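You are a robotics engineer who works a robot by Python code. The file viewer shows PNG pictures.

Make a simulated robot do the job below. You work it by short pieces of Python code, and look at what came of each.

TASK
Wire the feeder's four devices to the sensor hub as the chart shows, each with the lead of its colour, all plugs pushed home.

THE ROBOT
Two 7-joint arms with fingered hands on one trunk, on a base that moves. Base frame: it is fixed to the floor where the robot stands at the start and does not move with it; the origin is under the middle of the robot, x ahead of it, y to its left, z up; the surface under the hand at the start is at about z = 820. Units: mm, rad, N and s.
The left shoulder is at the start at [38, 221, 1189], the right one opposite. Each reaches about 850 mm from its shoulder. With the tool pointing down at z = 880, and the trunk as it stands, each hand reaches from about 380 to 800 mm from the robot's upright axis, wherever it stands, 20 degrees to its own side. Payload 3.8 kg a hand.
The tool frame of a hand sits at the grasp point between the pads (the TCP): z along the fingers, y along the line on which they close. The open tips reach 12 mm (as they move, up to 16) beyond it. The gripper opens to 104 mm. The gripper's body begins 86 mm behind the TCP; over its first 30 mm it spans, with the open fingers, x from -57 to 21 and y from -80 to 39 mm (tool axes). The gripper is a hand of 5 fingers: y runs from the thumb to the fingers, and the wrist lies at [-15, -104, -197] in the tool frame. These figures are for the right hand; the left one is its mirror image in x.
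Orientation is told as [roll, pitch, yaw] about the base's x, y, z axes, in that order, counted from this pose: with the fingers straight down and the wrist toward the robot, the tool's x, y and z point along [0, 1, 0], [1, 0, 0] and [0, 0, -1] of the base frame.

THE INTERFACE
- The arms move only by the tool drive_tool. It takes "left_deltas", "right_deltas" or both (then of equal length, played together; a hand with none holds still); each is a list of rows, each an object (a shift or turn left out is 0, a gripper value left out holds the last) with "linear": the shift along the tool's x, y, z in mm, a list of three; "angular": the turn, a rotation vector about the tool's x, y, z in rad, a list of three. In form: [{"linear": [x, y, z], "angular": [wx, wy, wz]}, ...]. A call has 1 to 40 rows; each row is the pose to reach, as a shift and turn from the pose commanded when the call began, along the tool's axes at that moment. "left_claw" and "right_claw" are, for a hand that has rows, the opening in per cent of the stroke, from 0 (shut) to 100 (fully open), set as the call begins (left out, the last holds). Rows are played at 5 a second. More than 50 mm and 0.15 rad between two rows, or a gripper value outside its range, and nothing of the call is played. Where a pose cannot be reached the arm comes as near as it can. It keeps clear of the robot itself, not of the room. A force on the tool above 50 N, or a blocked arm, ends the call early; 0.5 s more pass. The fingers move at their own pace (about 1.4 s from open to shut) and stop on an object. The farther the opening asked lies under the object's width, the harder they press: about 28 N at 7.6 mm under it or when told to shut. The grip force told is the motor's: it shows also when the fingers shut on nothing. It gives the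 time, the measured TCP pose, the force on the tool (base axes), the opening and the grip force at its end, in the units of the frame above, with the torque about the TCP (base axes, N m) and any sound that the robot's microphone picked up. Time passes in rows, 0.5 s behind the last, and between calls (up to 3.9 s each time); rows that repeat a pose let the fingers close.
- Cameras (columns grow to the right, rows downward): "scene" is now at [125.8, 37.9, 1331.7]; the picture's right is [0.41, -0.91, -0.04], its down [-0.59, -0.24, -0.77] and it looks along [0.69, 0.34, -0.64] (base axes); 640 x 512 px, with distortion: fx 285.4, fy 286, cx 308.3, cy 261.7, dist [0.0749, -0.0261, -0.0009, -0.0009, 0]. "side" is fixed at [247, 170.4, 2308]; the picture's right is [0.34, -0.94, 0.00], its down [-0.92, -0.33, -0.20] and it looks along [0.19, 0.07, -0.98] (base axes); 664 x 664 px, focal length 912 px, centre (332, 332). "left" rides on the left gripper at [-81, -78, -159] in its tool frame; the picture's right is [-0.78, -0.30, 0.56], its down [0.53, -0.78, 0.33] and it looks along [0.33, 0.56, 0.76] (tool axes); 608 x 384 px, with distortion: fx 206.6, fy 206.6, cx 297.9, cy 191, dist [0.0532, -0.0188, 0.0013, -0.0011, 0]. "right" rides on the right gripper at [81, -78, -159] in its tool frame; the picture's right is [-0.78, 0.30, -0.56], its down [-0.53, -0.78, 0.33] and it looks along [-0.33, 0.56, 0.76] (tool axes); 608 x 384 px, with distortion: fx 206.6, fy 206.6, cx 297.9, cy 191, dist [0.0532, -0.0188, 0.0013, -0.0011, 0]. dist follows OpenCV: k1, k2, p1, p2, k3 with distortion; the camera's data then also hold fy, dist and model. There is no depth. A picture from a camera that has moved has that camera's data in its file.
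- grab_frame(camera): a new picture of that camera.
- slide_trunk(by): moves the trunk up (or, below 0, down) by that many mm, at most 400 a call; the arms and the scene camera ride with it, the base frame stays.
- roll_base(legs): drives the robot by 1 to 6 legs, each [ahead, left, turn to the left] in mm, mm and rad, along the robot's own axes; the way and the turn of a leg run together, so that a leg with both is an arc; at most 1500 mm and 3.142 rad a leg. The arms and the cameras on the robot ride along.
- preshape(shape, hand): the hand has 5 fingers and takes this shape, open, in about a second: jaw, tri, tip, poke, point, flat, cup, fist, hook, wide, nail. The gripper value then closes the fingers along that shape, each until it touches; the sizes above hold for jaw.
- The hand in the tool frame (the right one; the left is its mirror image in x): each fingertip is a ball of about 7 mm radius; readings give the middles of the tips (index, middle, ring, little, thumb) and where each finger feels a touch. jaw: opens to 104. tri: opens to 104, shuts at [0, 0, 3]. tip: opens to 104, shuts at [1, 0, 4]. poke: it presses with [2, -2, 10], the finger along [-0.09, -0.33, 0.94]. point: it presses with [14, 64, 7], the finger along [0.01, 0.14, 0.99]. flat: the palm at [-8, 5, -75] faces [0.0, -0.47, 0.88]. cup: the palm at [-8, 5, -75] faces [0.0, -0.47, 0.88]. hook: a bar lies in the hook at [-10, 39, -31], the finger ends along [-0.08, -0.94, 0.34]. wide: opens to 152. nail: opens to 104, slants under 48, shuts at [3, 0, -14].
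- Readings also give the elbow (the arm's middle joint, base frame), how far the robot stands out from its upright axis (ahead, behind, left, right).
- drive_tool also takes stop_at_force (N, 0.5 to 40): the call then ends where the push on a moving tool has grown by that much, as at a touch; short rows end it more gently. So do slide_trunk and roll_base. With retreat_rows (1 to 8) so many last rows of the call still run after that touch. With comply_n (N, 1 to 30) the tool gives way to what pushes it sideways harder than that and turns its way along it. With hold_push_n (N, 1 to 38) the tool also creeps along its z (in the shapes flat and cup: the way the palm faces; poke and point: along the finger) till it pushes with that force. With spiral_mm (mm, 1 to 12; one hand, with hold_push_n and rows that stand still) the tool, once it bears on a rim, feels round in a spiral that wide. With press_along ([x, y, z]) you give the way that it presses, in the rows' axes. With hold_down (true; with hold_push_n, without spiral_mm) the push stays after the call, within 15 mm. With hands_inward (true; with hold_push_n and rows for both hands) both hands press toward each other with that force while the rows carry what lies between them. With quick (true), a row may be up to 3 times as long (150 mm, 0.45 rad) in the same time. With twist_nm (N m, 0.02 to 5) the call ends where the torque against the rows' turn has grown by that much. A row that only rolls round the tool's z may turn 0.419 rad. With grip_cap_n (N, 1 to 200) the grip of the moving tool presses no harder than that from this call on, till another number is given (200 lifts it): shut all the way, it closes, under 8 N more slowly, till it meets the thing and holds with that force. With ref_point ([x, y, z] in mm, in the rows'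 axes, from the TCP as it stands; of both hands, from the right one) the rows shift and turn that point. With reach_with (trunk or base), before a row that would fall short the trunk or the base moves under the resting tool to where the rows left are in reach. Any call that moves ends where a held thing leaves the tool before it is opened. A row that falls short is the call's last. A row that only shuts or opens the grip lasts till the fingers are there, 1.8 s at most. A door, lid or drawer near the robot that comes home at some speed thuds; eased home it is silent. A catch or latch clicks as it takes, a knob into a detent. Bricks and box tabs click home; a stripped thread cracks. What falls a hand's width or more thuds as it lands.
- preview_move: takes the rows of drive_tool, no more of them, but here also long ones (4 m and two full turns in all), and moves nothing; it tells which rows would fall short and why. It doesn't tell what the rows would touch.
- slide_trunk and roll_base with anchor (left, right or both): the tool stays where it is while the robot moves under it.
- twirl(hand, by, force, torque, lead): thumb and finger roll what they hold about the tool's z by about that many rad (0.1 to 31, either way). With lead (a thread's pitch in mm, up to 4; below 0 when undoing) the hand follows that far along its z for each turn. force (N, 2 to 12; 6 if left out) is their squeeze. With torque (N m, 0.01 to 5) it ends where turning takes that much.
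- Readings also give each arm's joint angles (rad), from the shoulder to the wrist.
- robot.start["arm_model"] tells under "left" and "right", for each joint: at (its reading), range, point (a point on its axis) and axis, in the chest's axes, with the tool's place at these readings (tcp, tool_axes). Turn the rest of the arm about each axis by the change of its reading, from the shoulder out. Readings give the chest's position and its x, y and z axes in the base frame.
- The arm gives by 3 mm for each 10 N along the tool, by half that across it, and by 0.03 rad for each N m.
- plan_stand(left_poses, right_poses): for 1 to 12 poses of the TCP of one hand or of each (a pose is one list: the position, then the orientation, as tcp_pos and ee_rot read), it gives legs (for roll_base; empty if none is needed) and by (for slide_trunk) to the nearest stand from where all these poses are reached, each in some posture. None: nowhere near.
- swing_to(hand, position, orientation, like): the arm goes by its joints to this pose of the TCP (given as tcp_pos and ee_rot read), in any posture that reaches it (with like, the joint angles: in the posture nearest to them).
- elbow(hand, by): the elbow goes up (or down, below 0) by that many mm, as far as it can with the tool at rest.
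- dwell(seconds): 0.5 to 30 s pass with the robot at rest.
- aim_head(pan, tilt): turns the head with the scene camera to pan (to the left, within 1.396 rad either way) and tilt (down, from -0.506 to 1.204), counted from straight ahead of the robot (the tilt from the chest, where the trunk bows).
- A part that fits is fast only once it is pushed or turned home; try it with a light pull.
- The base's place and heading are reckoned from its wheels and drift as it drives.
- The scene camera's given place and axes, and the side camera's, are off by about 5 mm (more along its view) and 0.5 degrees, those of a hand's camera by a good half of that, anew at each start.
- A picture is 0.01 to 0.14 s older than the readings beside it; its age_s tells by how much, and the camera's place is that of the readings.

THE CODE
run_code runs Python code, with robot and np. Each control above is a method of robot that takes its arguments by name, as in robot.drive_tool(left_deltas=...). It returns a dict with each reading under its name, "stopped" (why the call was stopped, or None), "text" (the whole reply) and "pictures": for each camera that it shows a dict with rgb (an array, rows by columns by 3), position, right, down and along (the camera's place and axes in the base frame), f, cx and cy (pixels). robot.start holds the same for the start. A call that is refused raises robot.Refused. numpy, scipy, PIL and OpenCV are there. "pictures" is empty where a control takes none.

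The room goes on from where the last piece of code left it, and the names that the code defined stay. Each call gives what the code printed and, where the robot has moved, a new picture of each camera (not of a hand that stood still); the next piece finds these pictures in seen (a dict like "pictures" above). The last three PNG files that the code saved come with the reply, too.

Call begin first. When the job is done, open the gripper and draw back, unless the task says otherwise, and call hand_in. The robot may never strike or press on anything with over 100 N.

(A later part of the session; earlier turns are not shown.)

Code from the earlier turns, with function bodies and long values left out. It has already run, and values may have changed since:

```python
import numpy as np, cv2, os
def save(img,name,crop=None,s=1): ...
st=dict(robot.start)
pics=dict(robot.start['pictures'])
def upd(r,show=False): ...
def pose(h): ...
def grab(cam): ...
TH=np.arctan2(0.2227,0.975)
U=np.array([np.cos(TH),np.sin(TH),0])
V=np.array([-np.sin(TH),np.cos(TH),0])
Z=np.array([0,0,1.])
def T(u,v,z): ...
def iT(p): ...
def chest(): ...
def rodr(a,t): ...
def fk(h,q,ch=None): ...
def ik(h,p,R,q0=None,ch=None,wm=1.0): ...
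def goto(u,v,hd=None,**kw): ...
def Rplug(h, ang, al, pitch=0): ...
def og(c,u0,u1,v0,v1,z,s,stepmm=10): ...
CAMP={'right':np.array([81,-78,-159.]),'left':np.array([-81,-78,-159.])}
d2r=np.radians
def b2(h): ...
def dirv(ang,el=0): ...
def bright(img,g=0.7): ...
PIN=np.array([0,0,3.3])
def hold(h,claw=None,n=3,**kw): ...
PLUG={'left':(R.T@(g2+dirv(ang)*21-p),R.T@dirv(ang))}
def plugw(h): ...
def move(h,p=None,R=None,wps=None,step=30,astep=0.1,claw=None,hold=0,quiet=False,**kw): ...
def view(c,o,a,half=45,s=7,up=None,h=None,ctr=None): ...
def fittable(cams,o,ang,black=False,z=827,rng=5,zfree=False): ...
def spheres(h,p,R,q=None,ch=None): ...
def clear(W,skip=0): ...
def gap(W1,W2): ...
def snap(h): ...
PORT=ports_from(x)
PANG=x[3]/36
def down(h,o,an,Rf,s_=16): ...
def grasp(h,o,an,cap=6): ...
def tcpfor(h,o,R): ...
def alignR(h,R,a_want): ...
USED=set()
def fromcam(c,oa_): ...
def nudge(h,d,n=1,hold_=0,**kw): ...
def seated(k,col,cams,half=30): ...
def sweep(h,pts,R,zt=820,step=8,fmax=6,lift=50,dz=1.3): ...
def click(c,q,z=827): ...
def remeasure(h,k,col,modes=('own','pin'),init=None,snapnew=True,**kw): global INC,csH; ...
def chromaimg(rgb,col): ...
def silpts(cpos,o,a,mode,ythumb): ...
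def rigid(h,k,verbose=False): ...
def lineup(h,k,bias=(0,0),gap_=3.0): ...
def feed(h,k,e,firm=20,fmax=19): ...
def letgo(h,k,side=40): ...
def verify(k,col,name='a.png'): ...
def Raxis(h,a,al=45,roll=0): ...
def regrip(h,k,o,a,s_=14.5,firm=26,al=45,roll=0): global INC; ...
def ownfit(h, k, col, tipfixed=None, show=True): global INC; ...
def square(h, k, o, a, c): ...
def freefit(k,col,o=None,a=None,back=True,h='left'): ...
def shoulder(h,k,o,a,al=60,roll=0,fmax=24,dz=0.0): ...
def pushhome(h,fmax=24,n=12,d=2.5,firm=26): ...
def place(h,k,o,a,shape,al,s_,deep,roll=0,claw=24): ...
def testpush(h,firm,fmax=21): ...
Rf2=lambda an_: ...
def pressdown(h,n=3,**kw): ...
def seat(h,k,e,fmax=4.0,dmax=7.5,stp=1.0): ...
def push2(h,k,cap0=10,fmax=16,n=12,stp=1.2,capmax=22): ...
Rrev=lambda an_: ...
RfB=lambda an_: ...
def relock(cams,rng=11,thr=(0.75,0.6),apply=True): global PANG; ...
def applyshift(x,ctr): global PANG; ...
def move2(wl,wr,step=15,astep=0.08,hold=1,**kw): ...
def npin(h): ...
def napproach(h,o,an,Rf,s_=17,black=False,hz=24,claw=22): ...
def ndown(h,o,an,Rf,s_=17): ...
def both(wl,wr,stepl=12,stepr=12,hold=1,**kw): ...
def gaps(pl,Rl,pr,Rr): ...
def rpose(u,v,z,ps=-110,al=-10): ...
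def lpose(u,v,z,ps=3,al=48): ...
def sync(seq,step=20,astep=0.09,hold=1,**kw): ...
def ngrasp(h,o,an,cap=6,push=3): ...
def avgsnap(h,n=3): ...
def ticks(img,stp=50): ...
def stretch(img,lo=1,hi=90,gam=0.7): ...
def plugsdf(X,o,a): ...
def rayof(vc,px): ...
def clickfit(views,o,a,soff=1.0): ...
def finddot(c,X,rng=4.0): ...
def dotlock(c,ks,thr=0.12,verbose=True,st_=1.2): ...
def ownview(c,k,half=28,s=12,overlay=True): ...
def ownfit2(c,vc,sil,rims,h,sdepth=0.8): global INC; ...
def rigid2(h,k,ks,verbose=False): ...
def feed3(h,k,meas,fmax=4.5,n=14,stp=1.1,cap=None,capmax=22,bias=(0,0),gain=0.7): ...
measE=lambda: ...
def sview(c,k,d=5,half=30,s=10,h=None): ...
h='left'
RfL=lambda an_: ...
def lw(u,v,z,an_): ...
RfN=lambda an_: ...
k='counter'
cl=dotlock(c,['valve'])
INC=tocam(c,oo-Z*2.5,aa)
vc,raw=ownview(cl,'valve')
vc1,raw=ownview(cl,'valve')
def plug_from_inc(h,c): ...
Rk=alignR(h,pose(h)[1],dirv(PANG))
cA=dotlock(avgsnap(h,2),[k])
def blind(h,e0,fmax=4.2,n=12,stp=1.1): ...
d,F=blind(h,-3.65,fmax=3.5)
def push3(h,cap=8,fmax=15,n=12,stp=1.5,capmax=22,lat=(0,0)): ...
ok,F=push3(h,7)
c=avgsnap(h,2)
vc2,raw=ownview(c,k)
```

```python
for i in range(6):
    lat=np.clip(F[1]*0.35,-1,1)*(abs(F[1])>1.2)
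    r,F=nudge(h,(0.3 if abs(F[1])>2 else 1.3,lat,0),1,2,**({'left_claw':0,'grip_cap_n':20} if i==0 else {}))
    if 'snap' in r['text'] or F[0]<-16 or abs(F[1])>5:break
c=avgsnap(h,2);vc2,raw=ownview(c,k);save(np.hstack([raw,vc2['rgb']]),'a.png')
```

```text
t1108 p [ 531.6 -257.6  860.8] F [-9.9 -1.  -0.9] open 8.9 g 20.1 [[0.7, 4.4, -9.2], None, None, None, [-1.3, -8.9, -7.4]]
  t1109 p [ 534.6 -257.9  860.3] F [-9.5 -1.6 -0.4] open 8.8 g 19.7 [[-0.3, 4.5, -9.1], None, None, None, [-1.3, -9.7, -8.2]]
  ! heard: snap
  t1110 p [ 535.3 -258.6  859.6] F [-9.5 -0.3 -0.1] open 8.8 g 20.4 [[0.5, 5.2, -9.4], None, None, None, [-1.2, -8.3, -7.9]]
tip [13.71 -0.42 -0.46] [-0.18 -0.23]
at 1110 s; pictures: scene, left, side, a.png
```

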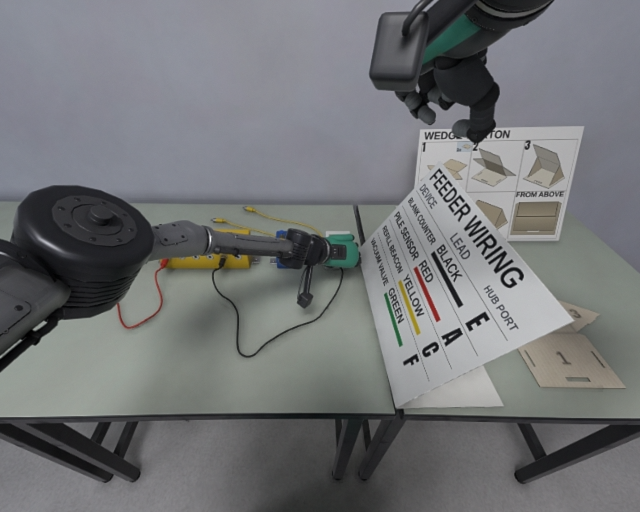

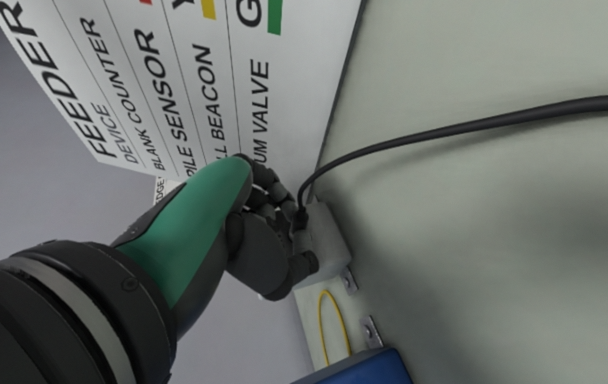

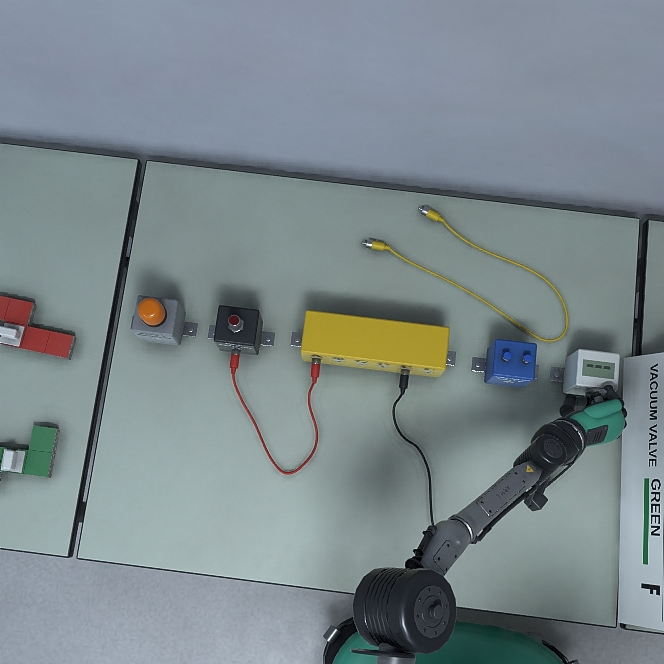

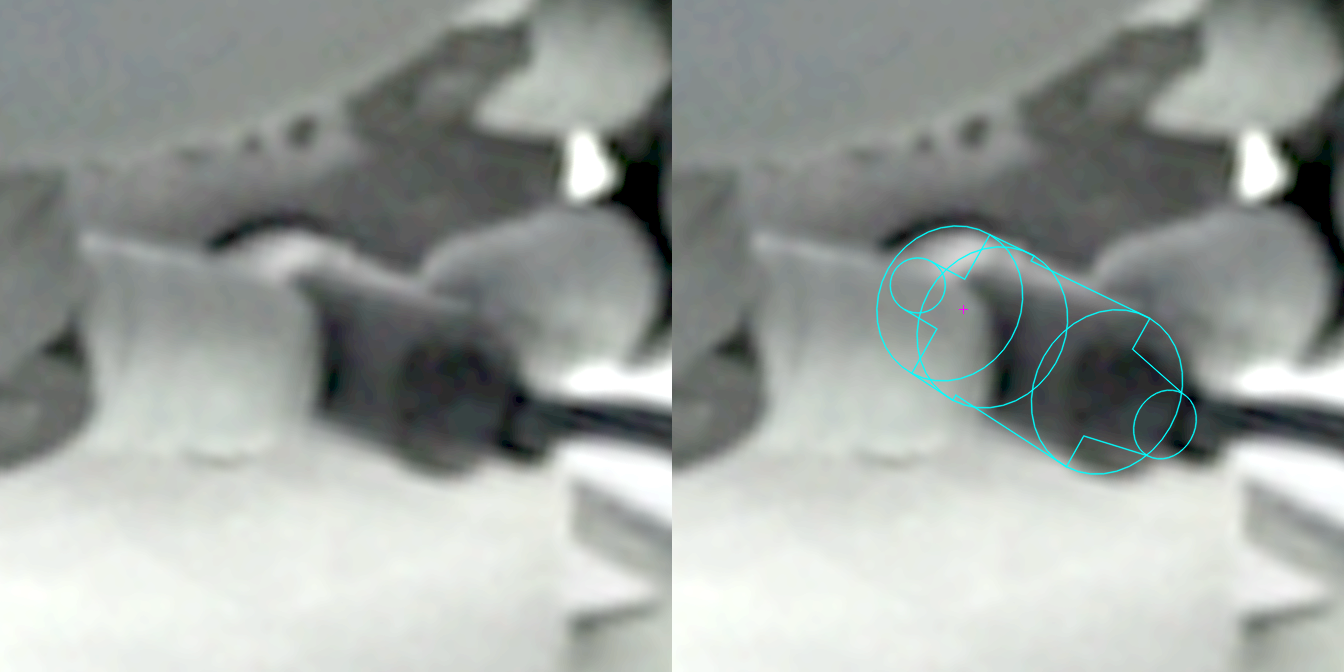

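```python
r,F=nudge(h,(2.0,0,0),2,2)
r,F=nudge(h,(F[0]*0.45,0,0),2,2)
hold(h,28,3);p,R=pose(h)
move(h,wps=[(p-U*10+Z*22,None),(p-U*25+Z*75+V*20,None)],step=8,quiet=True);USED.add(k)
# look steeply down on the plug
Rv=Rplug('left',d2r(-5),d2r(12));pv=T(575,-285,960);q,ep,er,mg=ik(h,pv,Rv,wm=0.1);print(ep,mg,clear(spheres(h,pv,Rv,q)),iT(pv+Rv@CAMP[h]),gap(spheres(h,pv,Rv,q),spheres('right',*pose('right'),np.array(st['right_joint angles']))))
if ep<1 and clear(spheres(h,pv,Rv,q))[0]>20: move(h,wps=[(T(520,-265,975),Rplug('left',0,d2r(30))),(pv,Rv)],step=15,hold=1)
c=avgsnap(h,3);save(seated(k,'black',[c]),'a.png')
```

```text
t1111 p [ 535.7 -258.6  859.7] F [-12.7   0.8  -2. ] open 8.9 g 19.6 [[-0.5, 4.7, -9.1], None, None, None, [-0.9, -8.5, -8.4]]
  t1112 p [ 534.5 -256.4  859.7] F [-3.9 -0.  -1.9] open 8.6 g 20.4 [[-0.3, 5.8, -9.3], None, None, None, [-0.3, -9.1, -8.6]]
47.613744727529834 0.1559103170590198 (42, 'counter') [ 469.94 -197.51 1098.68] 129
at 1118 s; pictures: scene, left, side, a.png
```

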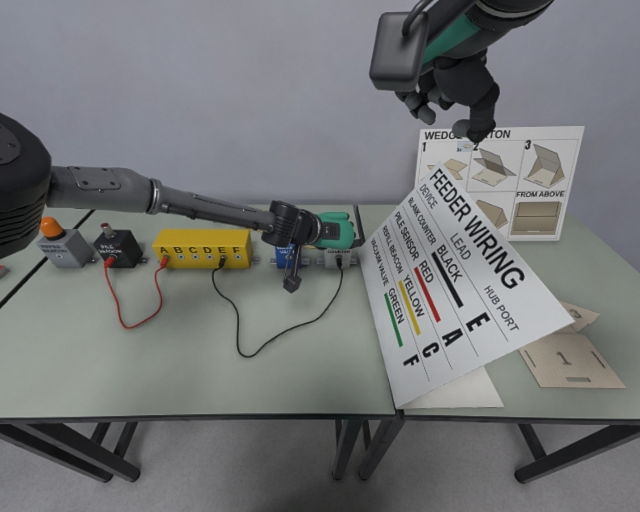

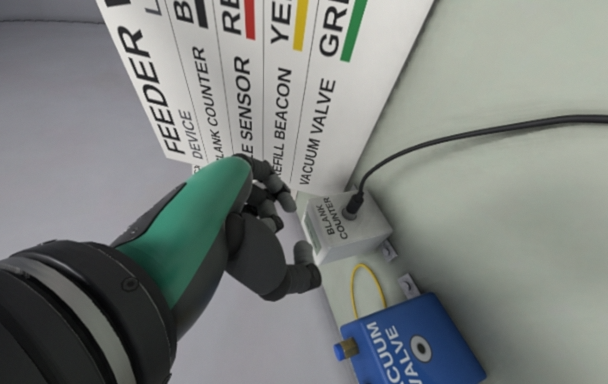

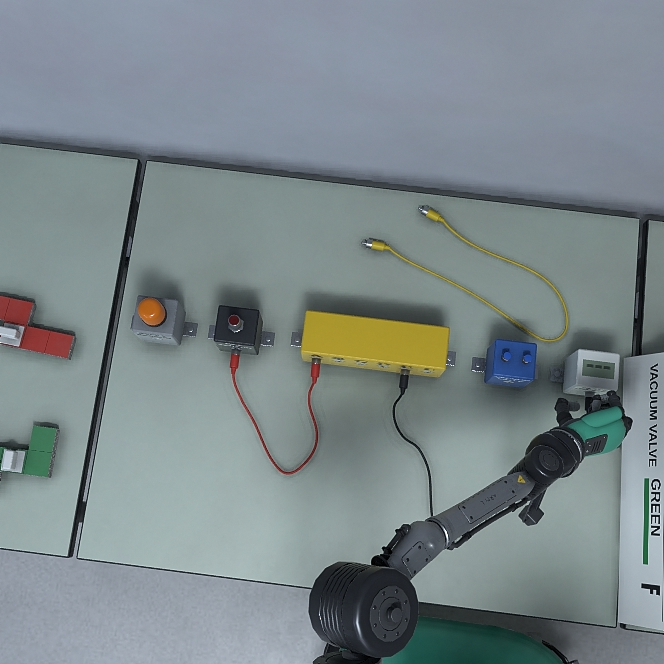

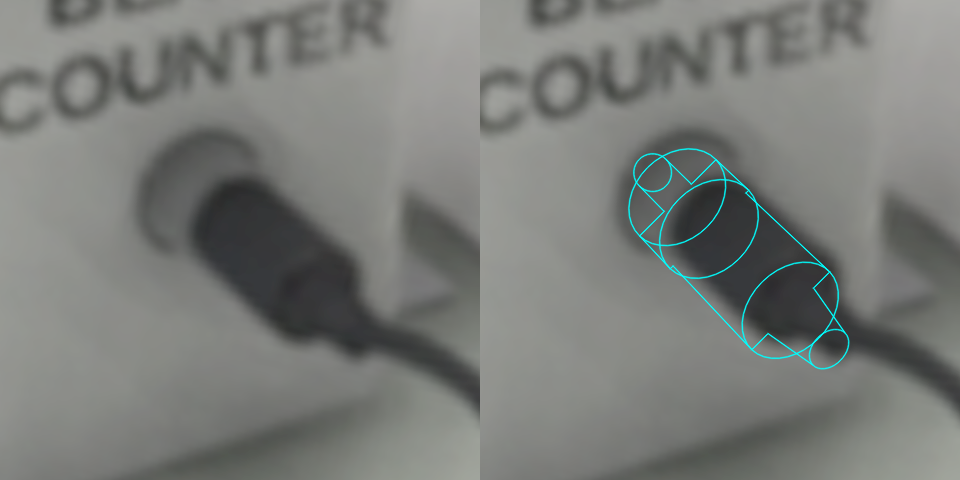

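```python
move(h,wps=[(T(450,-200,1000),Rplug('left',d2r(20),d2r(25))),(T(400,-30,1130),Rplug('left',d2r(70),d2r(10)))],step=30,quiet=True)
goto(-125,10)
move('right',*rpose(270,-110,1370,-60,55),step=30)
r=upd(robot.slide_trunk(by=-128));b2('left');b2('right');print(st['chest position'])
cp,cR=chest();x,y,hd=st['robot x, y, heading'];b0=np.array([x,y,0])
def chat(u,v,dh):
    Rz=rodr(Z,TH+dh-hd);return T(u,v,0)+Rz@(cp-b0),Rz@cR
cside=grab('side')
oY2,aY2=fittable([cside],T(803,38,827),d2r(65),rng=12);oY1,aY1=fittable([cside],T(738,110,827),d2r(88),rng=8)
save(np.hstack([view(cside,o_,dirv(a_),half=36,s=7)['rgb'] for o_,a_ in ((oY1,aY1),(oY2,aY2))]),'a.png')
for (bu,bv,dh) in ((-10,10,-0.25),(-15,20,-0.35),(5,0,-0.1)):
    ch=chat(bu,bv,dh);print(bu,bv,dh,'R',clear(spheres('right',*fk('right',np.array(st['right_joint angles']),ch)[:2],np.array(st['right_joint angles']),ch)))
    for o_,a_ in ((oY2,aY2),(oY1,aY1)):
        R_=Rplug('left',a_,0);p_=o_+V*12-dirv(a_)*17-R_@npin('left');q,ep,er,mg=ik('left',p_,R_,None,ch,wm=0.1);print('  ',q.round(2),round(ep,1),round(mg,2),clear(spheres('left',p_,R_,q,ch),9))
```

```text
> stops so far: 1
base [-124.97    8.85    0.  ] 0.247
R t1124 p [ 277.5 -115.5 1364.2] F [0.7 0.3 0.4] open 27.0 g 0.0 elb [ 106. -352. 1394.] q [ 2.31  0.61 -1.34  2.05  1.22 -1.99  0.35]
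L t1127 p [ 396.9  176.7 1002.8] F [-0.2 -0.4 -0.3] open 28.6 g 0.2 elb [ 128.  461. 1089.] q [ 1.73  0.96 -1.18  2.06  1.17 -1.49  0.63]
R t1127 p [ 274.9 -117.6 1238.9] F [0.2 0.4 0.3] open 27.0 g 0.1 elb [ 126. -354. 1281.] q [ 2.59  0.62 -1.35  2.1   1.37 -2.02  0.4 ]
[-95.1, -12.9, 1097.7]
fit [813.9  21.6 827. ] ang 68.2 score 0.86 shift [ 11.63 -16.69   1.1 ]
fit [746.1 109.2 827. ] ang 78.3 score 0.83 shift [ 5.58 -0.48 -3.38]
-10 10 -0.25 R (157, 'chart')
   [ 1.6   0.12 -1.05  0.19  1.12 -0.84 -0.11] 1.9 0.16 (-13, 'wall')
   [ 1.39  0.75 -1.17  1.22  0.94 -1.02  0.55] 0.0 0.98 (24, 'table')
-15 20 -0.35 R (172, 'chart')
   [ 1.51  0.41 -1.11  0.58  1.08 -0.91  0.11] 0.0 0.54 (-13, 'wall')
   [ 1.35  0.89 -1.14  1.31  0.94 -1.02  0.6 ] 0.0 0.98 (24, 'table')
5 0 -0.1 R (157, 'chart')
   [ 1.6  -0.03 -1.05  0.19  1.09 -0.82 -0.11] 13.9 0.16 (-13, 'wall')
   [ 1.45  0.54 -1.24  1.11  0.96 -1.    0.5 ] 0.0 0.94 (24, 'table')
at 1127 s; pictures: scene, right, left, side, a.png
```

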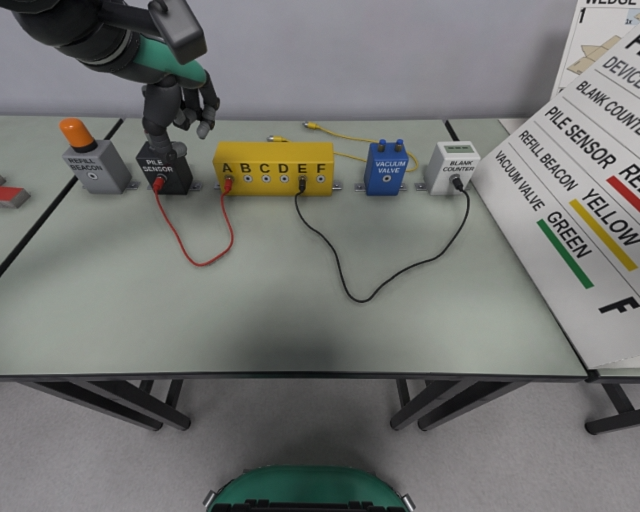

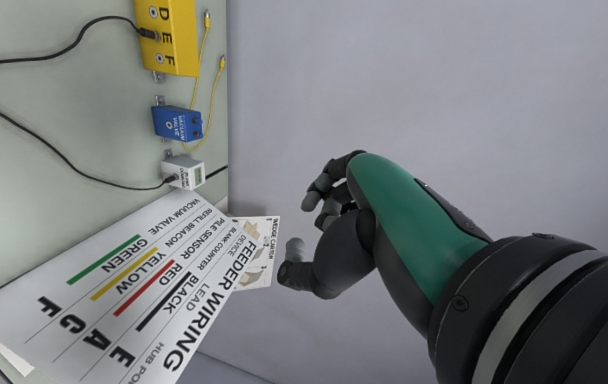

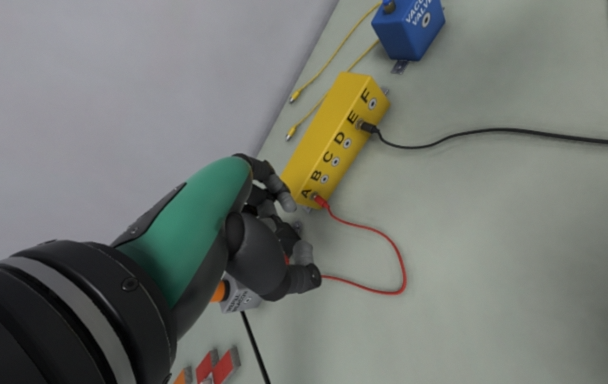

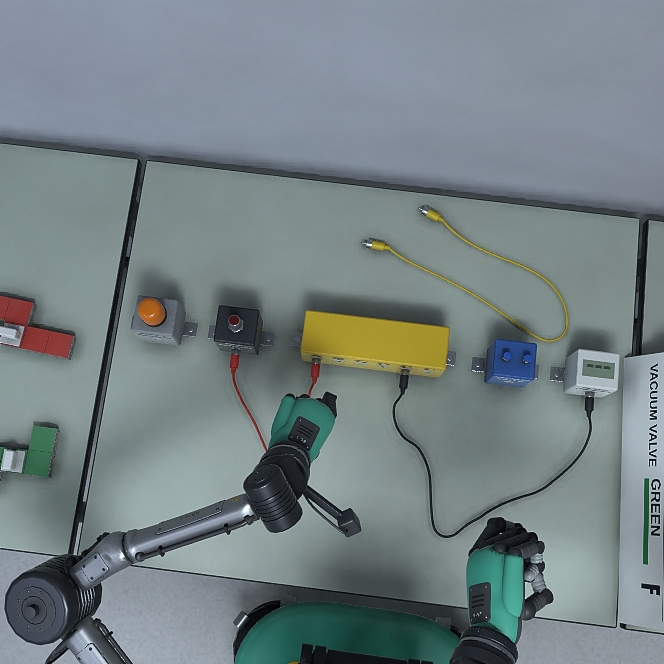

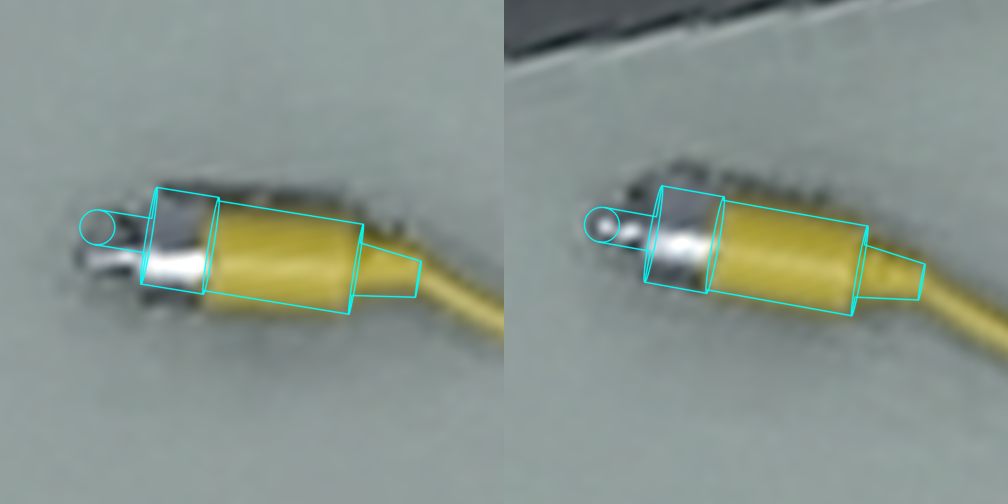

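```python
upd(robot.preshape(shape='tip',hand='left'));hold('left',22,3)
r=upd(robot.roll_base(legs=[[0,0,float(TH-0.35-st['robot x, y, heading'][2])]]))
goto(-17,20,hd=TH-0.35,stop_at_force=12);b2('left');b2('right')
RfT=lambda an_:Rplug('left',an_,d2r(8))
o,an=oY2+V*12,aY2
g=o-dirv(an)*17;Rk=RfT(an)
wps=[(T(680,30,960),Rk),(g+Z*45-U*35-Rk@PIN,Rk)]
q=None
for p_,R_ in wps+[(g-Rk@PIN,Rk)]:
    q,ep,er,mg=ik(h,p_,R_,q,wm=0.1);print(q.round(2),round(ep,1),round(mg,2),clear(spheres(h,p_,R_,q)))
move(h,wps=wps,step=22,hold=2)
c=avgsnap(h,2);save(bright(og(c,680,880,-80,160,826,4,20),0.7),'a.png')
```

```text
> stops so far: 1
base [-21.56  16.1    0.  ] -0.136
L t1134 p [ 526.5  -20.7 1000.2] F [ 0.6 -0.9 -0.1] open 22.9 g 0.0 elb [ 380.  340. 1090.] q [ 1.73  0.96 -1.19  2.06  1.17 -1.48  0.63]
R t1134 p [ 304.  -249.5 1237.2] F [-0.2  0.3  0. ] open 27.0 g 0.0 elb [  73. -414. 1278.] q [ 2.58  0.62 -1.35  2.1   1.37 -2.02  0.4 ]
[ 1.68  0.87 -1.24  1.56  1.02 -1.37  0.6 ] 0.0 0.64 (75, 'hub')
[ 1.57  0.6  -1.23  1.02  0.95 -1.11  0.38] 0.0 0.89 (26, 'wall')
[ 1.56  0.42 -1.2   0.65  0.97 -0.96  0.2 ] 0.0 0.61 (-9, 'wall')
L t1138 p [772.7  17.5 874.9] F [-0.2  1.  -1. ] open 22.9 g 0.0 elb [ 413.  241. 1052.] q [ 1.61  0.61 -1.28  1.02  0.98 -1.1   0.39]
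at 1138 s; pictures: scene, right, left, side, a.png
```

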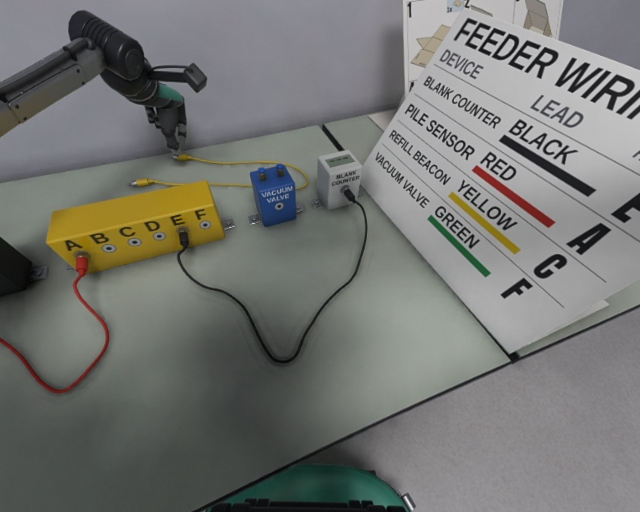

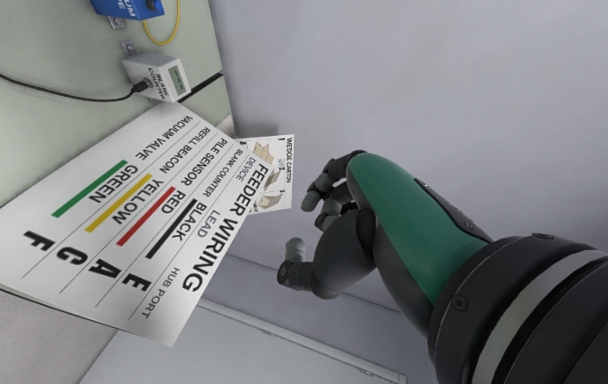

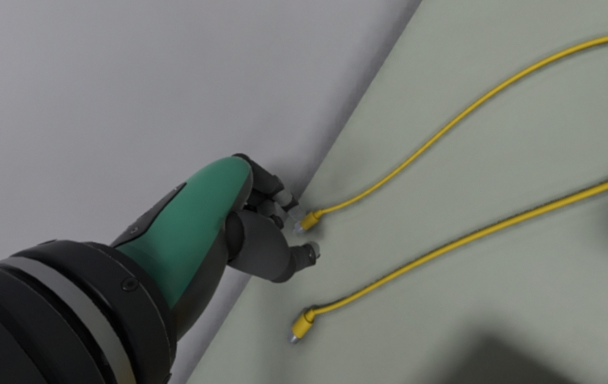

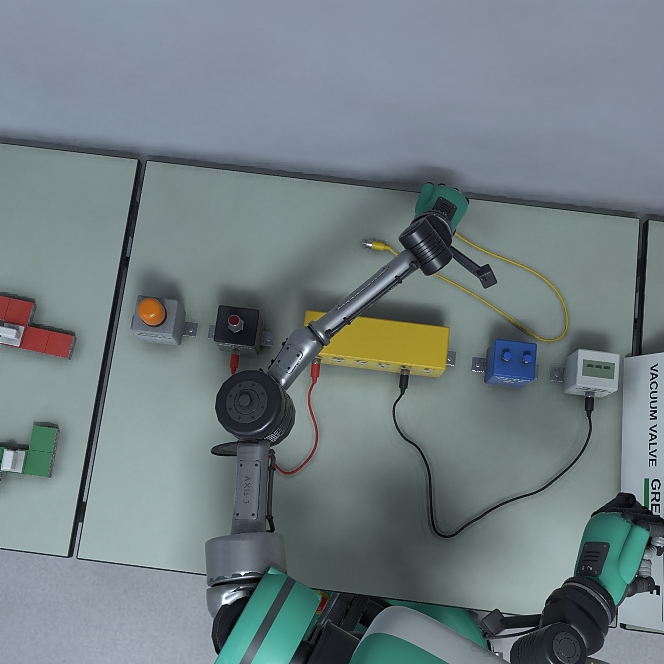

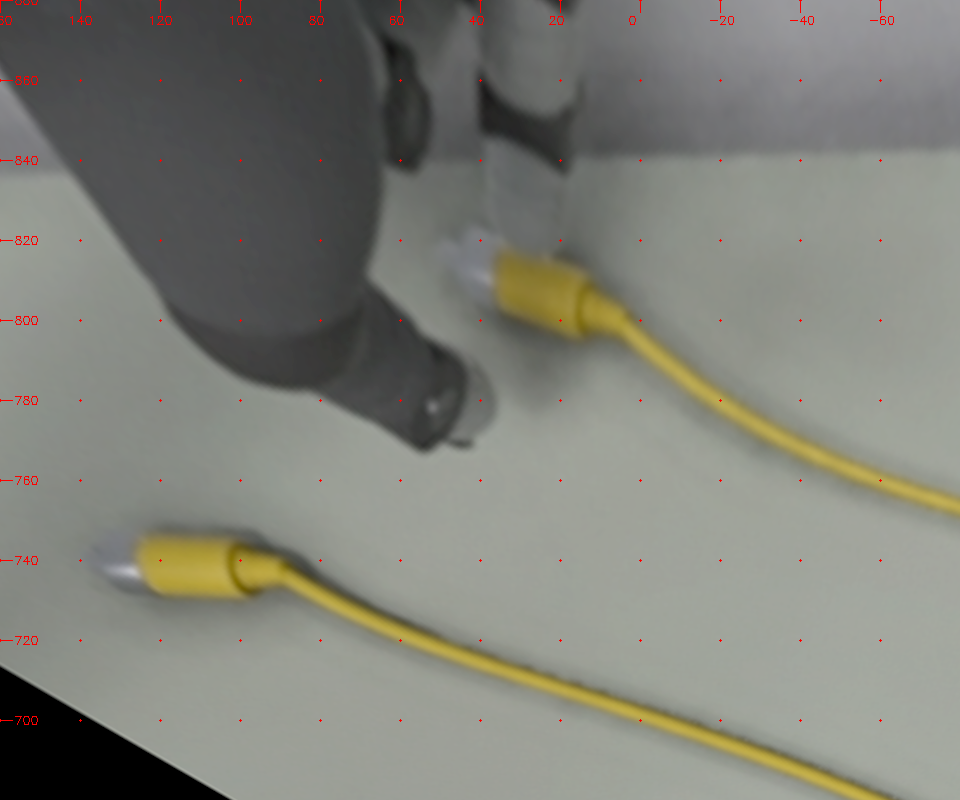

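```python
o,an=fittable([c],T(814,42,827),d2r(68),rng=4)
RfT=lambda an_:Rplug('left',an_+d2r(11),d2r(12))
g=o-dirv(an)*19;Rk=RfT(an)
q,ep,er,mg=ik(h,g-Rk@PIN,Rk,wm=0.1);print(q.round(2),round(ep,1),clear(spheres(h,g-Rk@PIN,Rk,q),8),clear(spheres(h,g-Rk@PIN,Rk,q)[[1,2,3,9,11,13]]))
r=move(h,g+Z*22-Rk@PIN,Rk,step=5,stop_at_force=2.5,hold=1)
if not r['stopped']:
    c1=snap(h);o,an=fittable([c1],o,an,rng=2);c2=down(h,o,an,RfT,19)
    save(np.hstack([view(c_,o,dirv(an),h=h,half=36,s=7)['rgb'] for c_ in (c1,c2)]),'a.png')
```

```text
fit [813.   40.3 827. ] ang 67.2 score 0.77 shift [-1.21 -1.57 -0.3 ]
[ 1.57  0.39 -1.23  0.66  0.79 -1.05  0.45] 0.0 (-1, 'wall') (-2, 'wall')
L t1140 p [805.9  21.3 851.7] F [-0.4  0.1 -0.5] open 22.9 g 0.0 elb [ 413.  184. 1051.] q [ 1.63  0.4  -1.32  0.67  0.88 -1.07  0.45]
fit [811.5  40.2 827. ] ang 75.8 score 0.82 shift [ 0.68 -0.86  3.  ]
STOPPED: stopped in row 8 (left hand): the force on the tool changed by as much as was asked; the commanded pose now lies on the row's line, as far along as the tool got
L t1143 p [805.2  20.9 832.1] F [-0.2  0.   1.9] open 23.0 g 0.1 elb [ 410.  154. 1050.] q [ 1.62  0.3  -1.34  0.53  0.81 -1.08  0.59]
 touch [None, None, None, None, [-3.3, -23.0, 12.3]] tips [array([824. ,  20.4, 827.6]), array([784.6,  23.1, 829.6])] want [806.9  21.8 827. ]
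at 1143 s; pictures: scene, left, side, a.png
```

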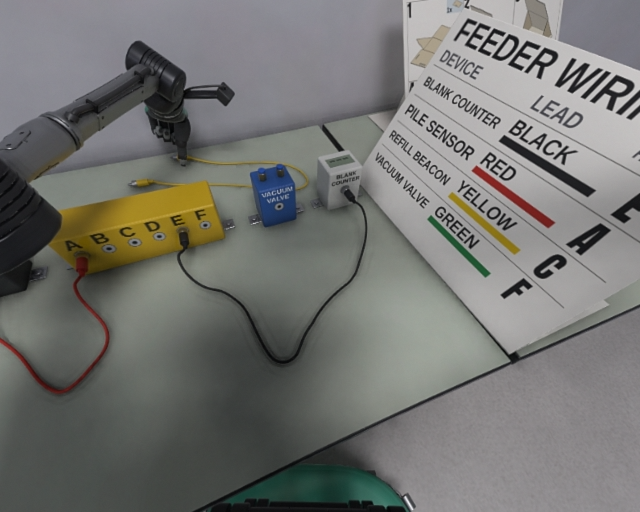

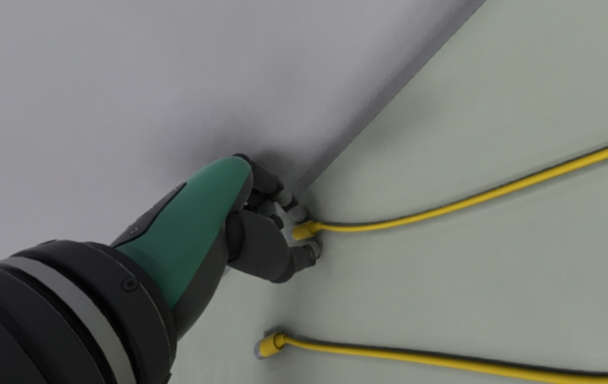

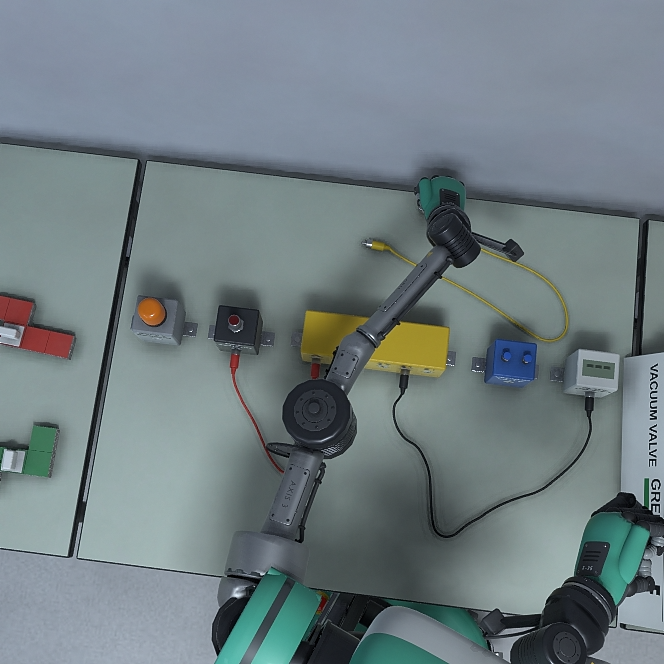

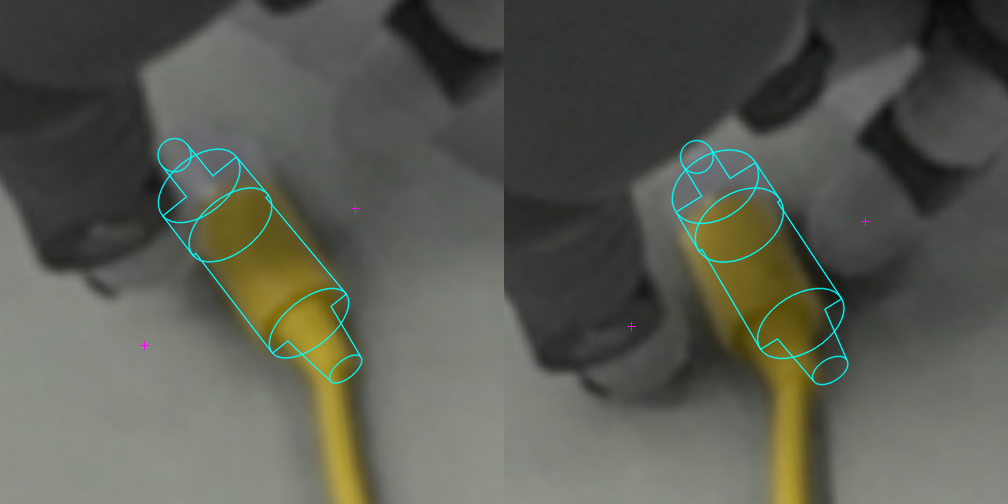

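```python
pressdown(h,2.5);grasp(h,o,an,6)
p,R=pose(h);move(h,wps=[(p+Z*1.5-U*10,None),(p+Z*1.5-U*48+V*3,None),(p-U*50+V*3,None)],step=5,hold=2)
hold(h,24,4);c1=snap(h)
p,R=pose(h);move(h,p+Z*45-U*5,None,step=12,hold=2,quiet=True)
upd(robot.preshape(shape='nail',hand='left'));hold(h,24,4)
c=avgsnap(h,2);save(bright(og(c,680,880,-80,160,826,4,20),0.7),'a.png')
```

```text
L t1144 p [805.5  21.3 831.7] F [ 1.1 -0.2  1. ] open 23.6 g 0.1 elb [ 409.  154. 1051.] q [ 1.62  0.3  -1.34  0.53  0.81 -1.08  0.59]
 tips [array([820.4,  21.1, 829.1]), array([790.1,  21.9, 830.2])]
grasp s=19.9 open 7.5 g 5.9 [[-1.9, 9.5, 7.4], None, None, None, [-1.6, -6.3, 4.6]]
L t1149 p [755.6  24.  834.1] F [-0.2 -0.4  3.4] open 6.6 g 6.1 elb [ 409.  225. 1037.] q [ 1.56  0.55 -1.35  1.05  0.74 -1.26  0.81]
at 1157 s; pictures: scene, left, side, a.png
```

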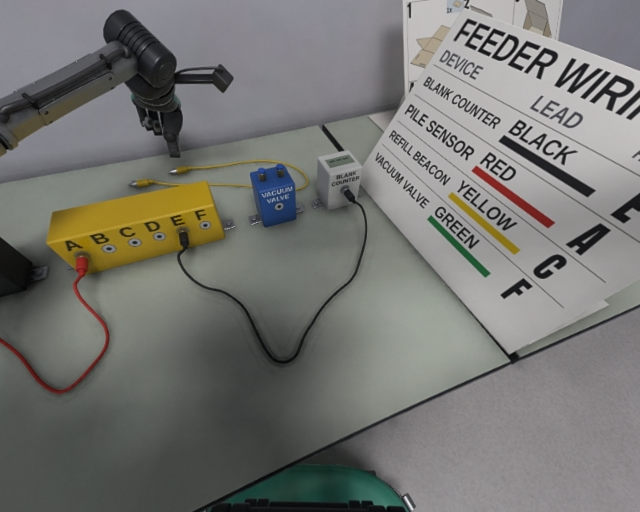

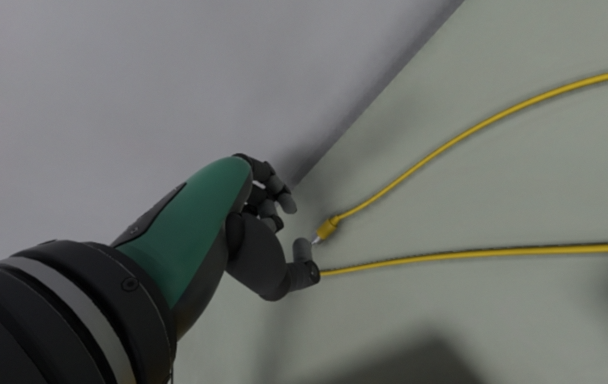

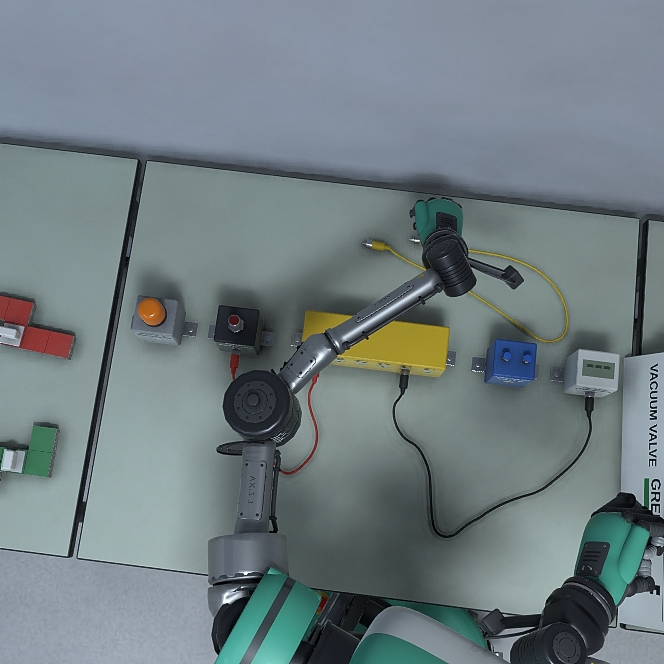

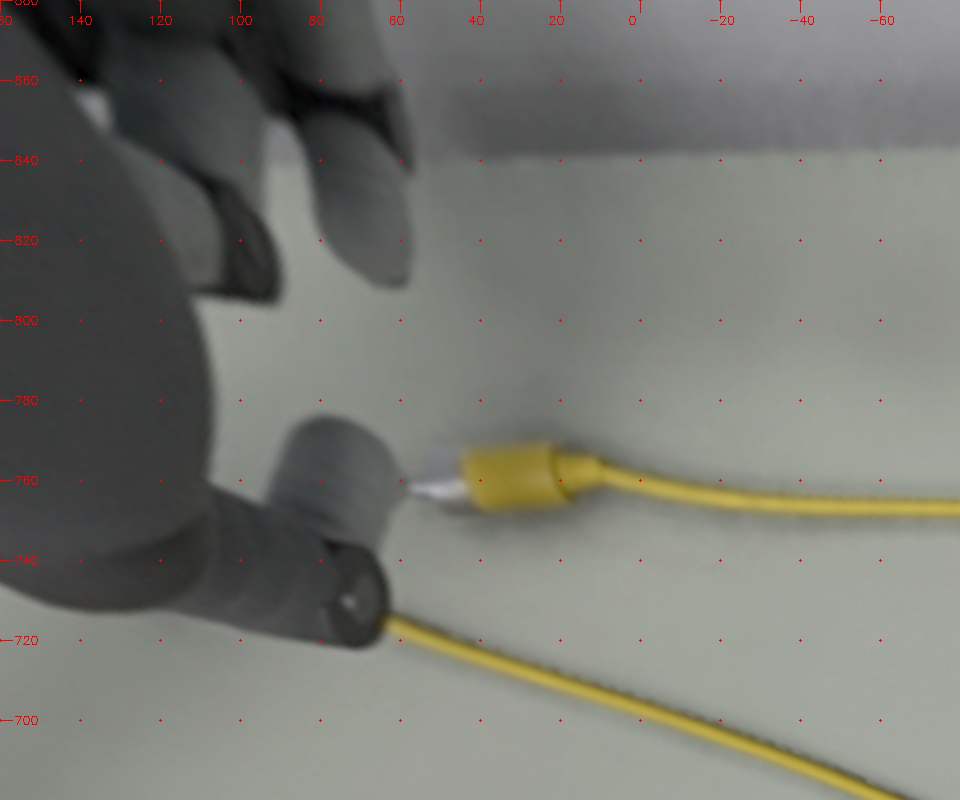

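```python
o,an=fittable([c],T(759,48,827),d2r(94),rng=3)
RfN=lambda an_:Rplug('left',an_,0)
o,an,c1=napproach(h,o,an,RfN,17,claw=22,hz=20)
c2=ndown(h,o,an,RfN,17)
ngrasp(h,o,an,7)
p,R=pose(h);move(h,wps=[(p+Z*12,None),(p+Z*45-U*30,None)],step=8,hold=2,claw=0,grip_cap_n=11);print(st['left_touch'])
c3=snap(h)
save(np.hstack([view(c2,o,dirv(an),half=36,s=7)['rgb'],view(c3,*plugw(h),half=36,s=7)['rgb']]),'a.png')
```

```text
fit [757.3  47.2 827. ] ang 97.4 score 0.85 shift [-0.78 -0.67  1.17]
fit [759.2  47.5 827. ] ang 94.9 score 0.82 shift [ 1.26  0.2  -0.85]
STOPPED: stopped in row 9 (left hand): the force on the tool changed by as much as was asked; the commanded pose now lies on the row's line, as far along as the tool got
L t1162 p [760.4  34.3 813.2] F [0.1 0.4 3.4] open 22.4 g 0.0 elb [ 404.  254. 1022.] q [ 1.5   0.63 -1.29  1.09  0.79 -1.16  0.99]
 touch [[-5.9, 13.9, -6.6], None, None, None, None] tips [array([778.9,  32.7, 826.9]), array([741.2,  31.6, 828.5])] want [760.7  30.6 827. ]
grasp s=18.1 open 10.4 g 7.3 [[-3.7, 9.6, -12.1], None, None, None, [-3.0, -7.8, -14.8]] [[-3.2, 11.5, -13.9], [-3.2, -12.7, -16.2]] [array([773.3,  30.5, 826.3]), array([749.2,  28.5, 828.6])]
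L t1166 p [731.2  34.  856.6] F [0.2 0.5 0. ] open 8.6 g 11.2 elb [ 401.  279. 1032.] q [ 1.52  0.73 -1.25  1.31  0.8  -1.31  1.04]
[[-2.7, 6.2, -13.8], None, None, None, [-2.6, -8.0, -15.2]]
at 1166 s; pictures: scene, left, side, a.png
```

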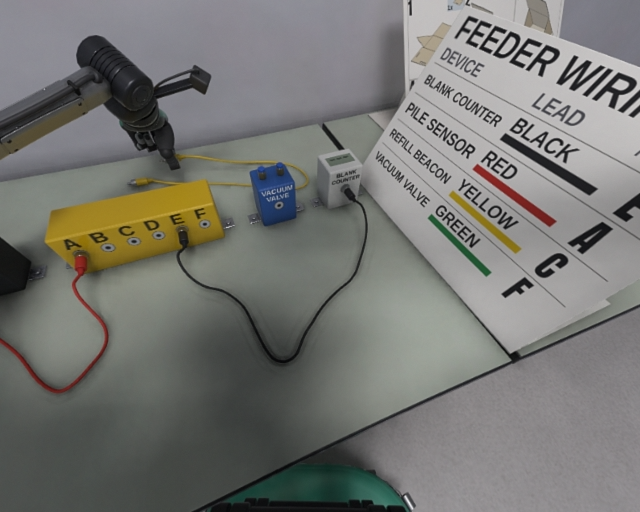

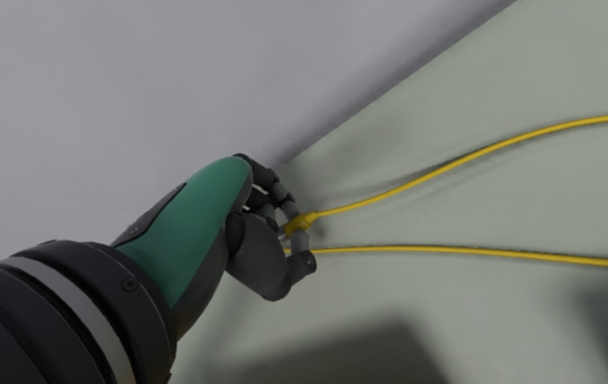

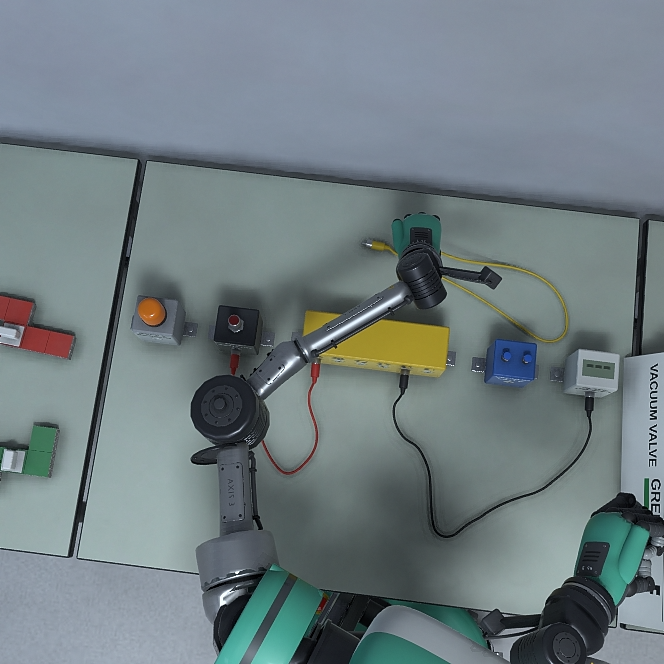

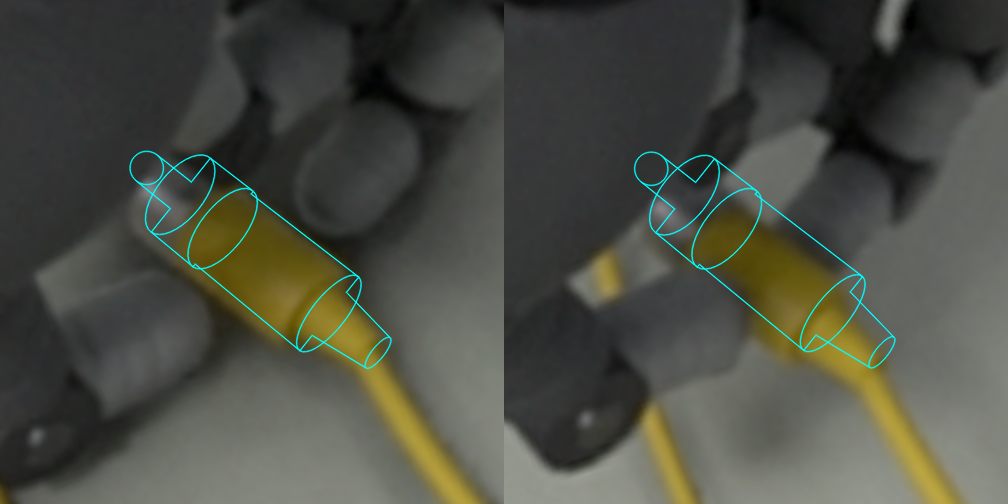

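```python
import inspect
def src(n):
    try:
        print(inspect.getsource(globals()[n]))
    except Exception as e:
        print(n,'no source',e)
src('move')
import dis
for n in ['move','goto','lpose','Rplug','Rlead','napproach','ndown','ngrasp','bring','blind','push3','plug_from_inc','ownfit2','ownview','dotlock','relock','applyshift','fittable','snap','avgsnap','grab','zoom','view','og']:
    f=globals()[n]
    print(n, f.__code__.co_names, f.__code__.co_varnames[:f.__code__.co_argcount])
print(pose('left'), iT(pose('left')[0]))
print(st['robot x, y, heading'], st['chest position'], st['trunk travel left (down, up)'], st['left_opening'], st['left_gripper_force'], st['left_wrist_force'])
for c in ['scene','side','left']:
    grab(c)
from PIL import Image
save(pics['scene']['rgb'],'a.png',s=2)
save(pics['side']['rgb'],'b.png',s=2)
save(pics['left']['rgb'],'c.png',s=2)
```

```text
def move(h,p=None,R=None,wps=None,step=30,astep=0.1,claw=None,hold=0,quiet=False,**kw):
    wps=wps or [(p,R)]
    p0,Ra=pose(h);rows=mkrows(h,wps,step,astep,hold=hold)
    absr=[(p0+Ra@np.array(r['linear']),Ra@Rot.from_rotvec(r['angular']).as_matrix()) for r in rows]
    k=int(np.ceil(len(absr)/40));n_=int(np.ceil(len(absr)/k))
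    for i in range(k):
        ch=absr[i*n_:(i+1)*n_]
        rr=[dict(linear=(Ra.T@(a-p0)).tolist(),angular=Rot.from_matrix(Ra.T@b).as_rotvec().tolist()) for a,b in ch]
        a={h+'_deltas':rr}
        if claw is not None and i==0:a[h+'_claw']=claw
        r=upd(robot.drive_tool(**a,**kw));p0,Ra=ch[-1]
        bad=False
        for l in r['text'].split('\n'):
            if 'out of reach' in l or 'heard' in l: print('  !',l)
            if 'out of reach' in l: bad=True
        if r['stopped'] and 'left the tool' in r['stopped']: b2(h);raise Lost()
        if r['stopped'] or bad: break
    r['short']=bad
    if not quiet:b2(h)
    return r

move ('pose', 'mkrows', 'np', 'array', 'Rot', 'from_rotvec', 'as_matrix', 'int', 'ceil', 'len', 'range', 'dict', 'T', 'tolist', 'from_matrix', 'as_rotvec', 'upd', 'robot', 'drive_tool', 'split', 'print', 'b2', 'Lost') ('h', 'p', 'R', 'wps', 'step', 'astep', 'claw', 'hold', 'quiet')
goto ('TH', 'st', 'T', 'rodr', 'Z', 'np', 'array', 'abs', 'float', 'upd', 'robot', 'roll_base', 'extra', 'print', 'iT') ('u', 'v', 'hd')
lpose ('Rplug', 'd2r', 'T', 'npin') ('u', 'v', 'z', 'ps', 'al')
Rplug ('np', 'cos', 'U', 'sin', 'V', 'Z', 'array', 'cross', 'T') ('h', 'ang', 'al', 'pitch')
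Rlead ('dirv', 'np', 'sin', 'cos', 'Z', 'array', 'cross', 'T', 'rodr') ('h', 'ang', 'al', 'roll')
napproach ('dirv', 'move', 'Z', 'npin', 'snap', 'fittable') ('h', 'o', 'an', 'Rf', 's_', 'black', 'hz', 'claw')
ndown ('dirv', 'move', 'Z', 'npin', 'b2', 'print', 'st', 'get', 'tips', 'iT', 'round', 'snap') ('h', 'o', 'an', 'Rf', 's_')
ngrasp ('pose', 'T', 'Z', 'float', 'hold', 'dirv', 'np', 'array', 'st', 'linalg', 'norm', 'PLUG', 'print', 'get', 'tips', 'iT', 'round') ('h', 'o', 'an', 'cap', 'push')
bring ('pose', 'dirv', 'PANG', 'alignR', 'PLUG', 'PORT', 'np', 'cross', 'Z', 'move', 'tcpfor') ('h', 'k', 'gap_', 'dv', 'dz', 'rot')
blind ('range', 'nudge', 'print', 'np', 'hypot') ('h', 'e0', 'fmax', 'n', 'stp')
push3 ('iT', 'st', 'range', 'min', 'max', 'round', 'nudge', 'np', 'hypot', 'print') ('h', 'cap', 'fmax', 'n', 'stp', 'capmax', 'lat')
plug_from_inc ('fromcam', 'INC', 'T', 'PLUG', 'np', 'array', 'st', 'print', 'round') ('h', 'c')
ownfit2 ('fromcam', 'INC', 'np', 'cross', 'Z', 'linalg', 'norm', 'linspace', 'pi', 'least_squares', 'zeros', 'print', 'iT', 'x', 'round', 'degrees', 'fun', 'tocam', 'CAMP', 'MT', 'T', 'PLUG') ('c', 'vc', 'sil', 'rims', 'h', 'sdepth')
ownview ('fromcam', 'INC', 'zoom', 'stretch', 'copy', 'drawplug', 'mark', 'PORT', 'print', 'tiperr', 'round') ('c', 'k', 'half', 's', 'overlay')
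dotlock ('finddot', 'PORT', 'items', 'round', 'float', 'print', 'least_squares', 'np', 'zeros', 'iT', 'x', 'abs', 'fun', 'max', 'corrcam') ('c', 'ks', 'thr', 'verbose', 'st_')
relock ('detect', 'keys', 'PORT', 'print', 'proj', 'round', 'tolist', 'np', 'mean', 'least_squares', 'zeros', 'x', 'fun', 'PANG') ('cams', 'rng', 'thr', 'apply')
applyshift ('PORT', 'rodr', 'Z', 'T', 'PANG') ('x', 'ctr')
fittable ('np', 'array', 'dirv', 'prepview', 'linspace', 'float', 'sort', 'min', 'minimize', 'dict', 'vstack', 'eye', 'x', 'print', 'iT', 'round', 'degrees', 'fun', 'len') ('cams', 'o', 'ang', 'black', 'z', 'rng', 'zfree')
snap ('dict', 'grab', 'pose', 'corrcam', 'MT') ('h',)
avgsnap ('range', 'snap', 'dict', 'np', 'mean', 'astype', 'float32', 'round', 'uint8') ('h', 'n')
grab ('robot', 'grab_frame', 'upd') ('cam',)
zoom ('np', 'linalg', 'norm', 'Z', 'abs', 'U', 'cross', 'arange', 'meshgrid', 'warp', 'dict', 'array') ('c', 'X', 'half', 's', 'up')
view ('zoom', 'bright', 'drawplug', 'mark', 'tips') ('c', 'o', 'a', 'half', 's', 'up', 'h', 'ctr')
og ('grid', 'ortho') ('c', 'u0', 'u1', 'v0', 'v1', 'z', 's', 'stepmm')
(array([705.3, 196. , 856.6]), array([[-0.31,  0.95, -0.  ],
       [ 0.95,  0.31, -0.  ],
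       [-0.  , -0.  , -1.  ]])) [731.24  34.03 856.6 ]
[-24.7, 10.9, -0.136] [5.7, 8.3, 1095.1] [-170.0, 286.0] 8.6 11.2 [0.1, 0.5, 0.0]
at 1166 s; pictures: a.png, b.png, c.png
```

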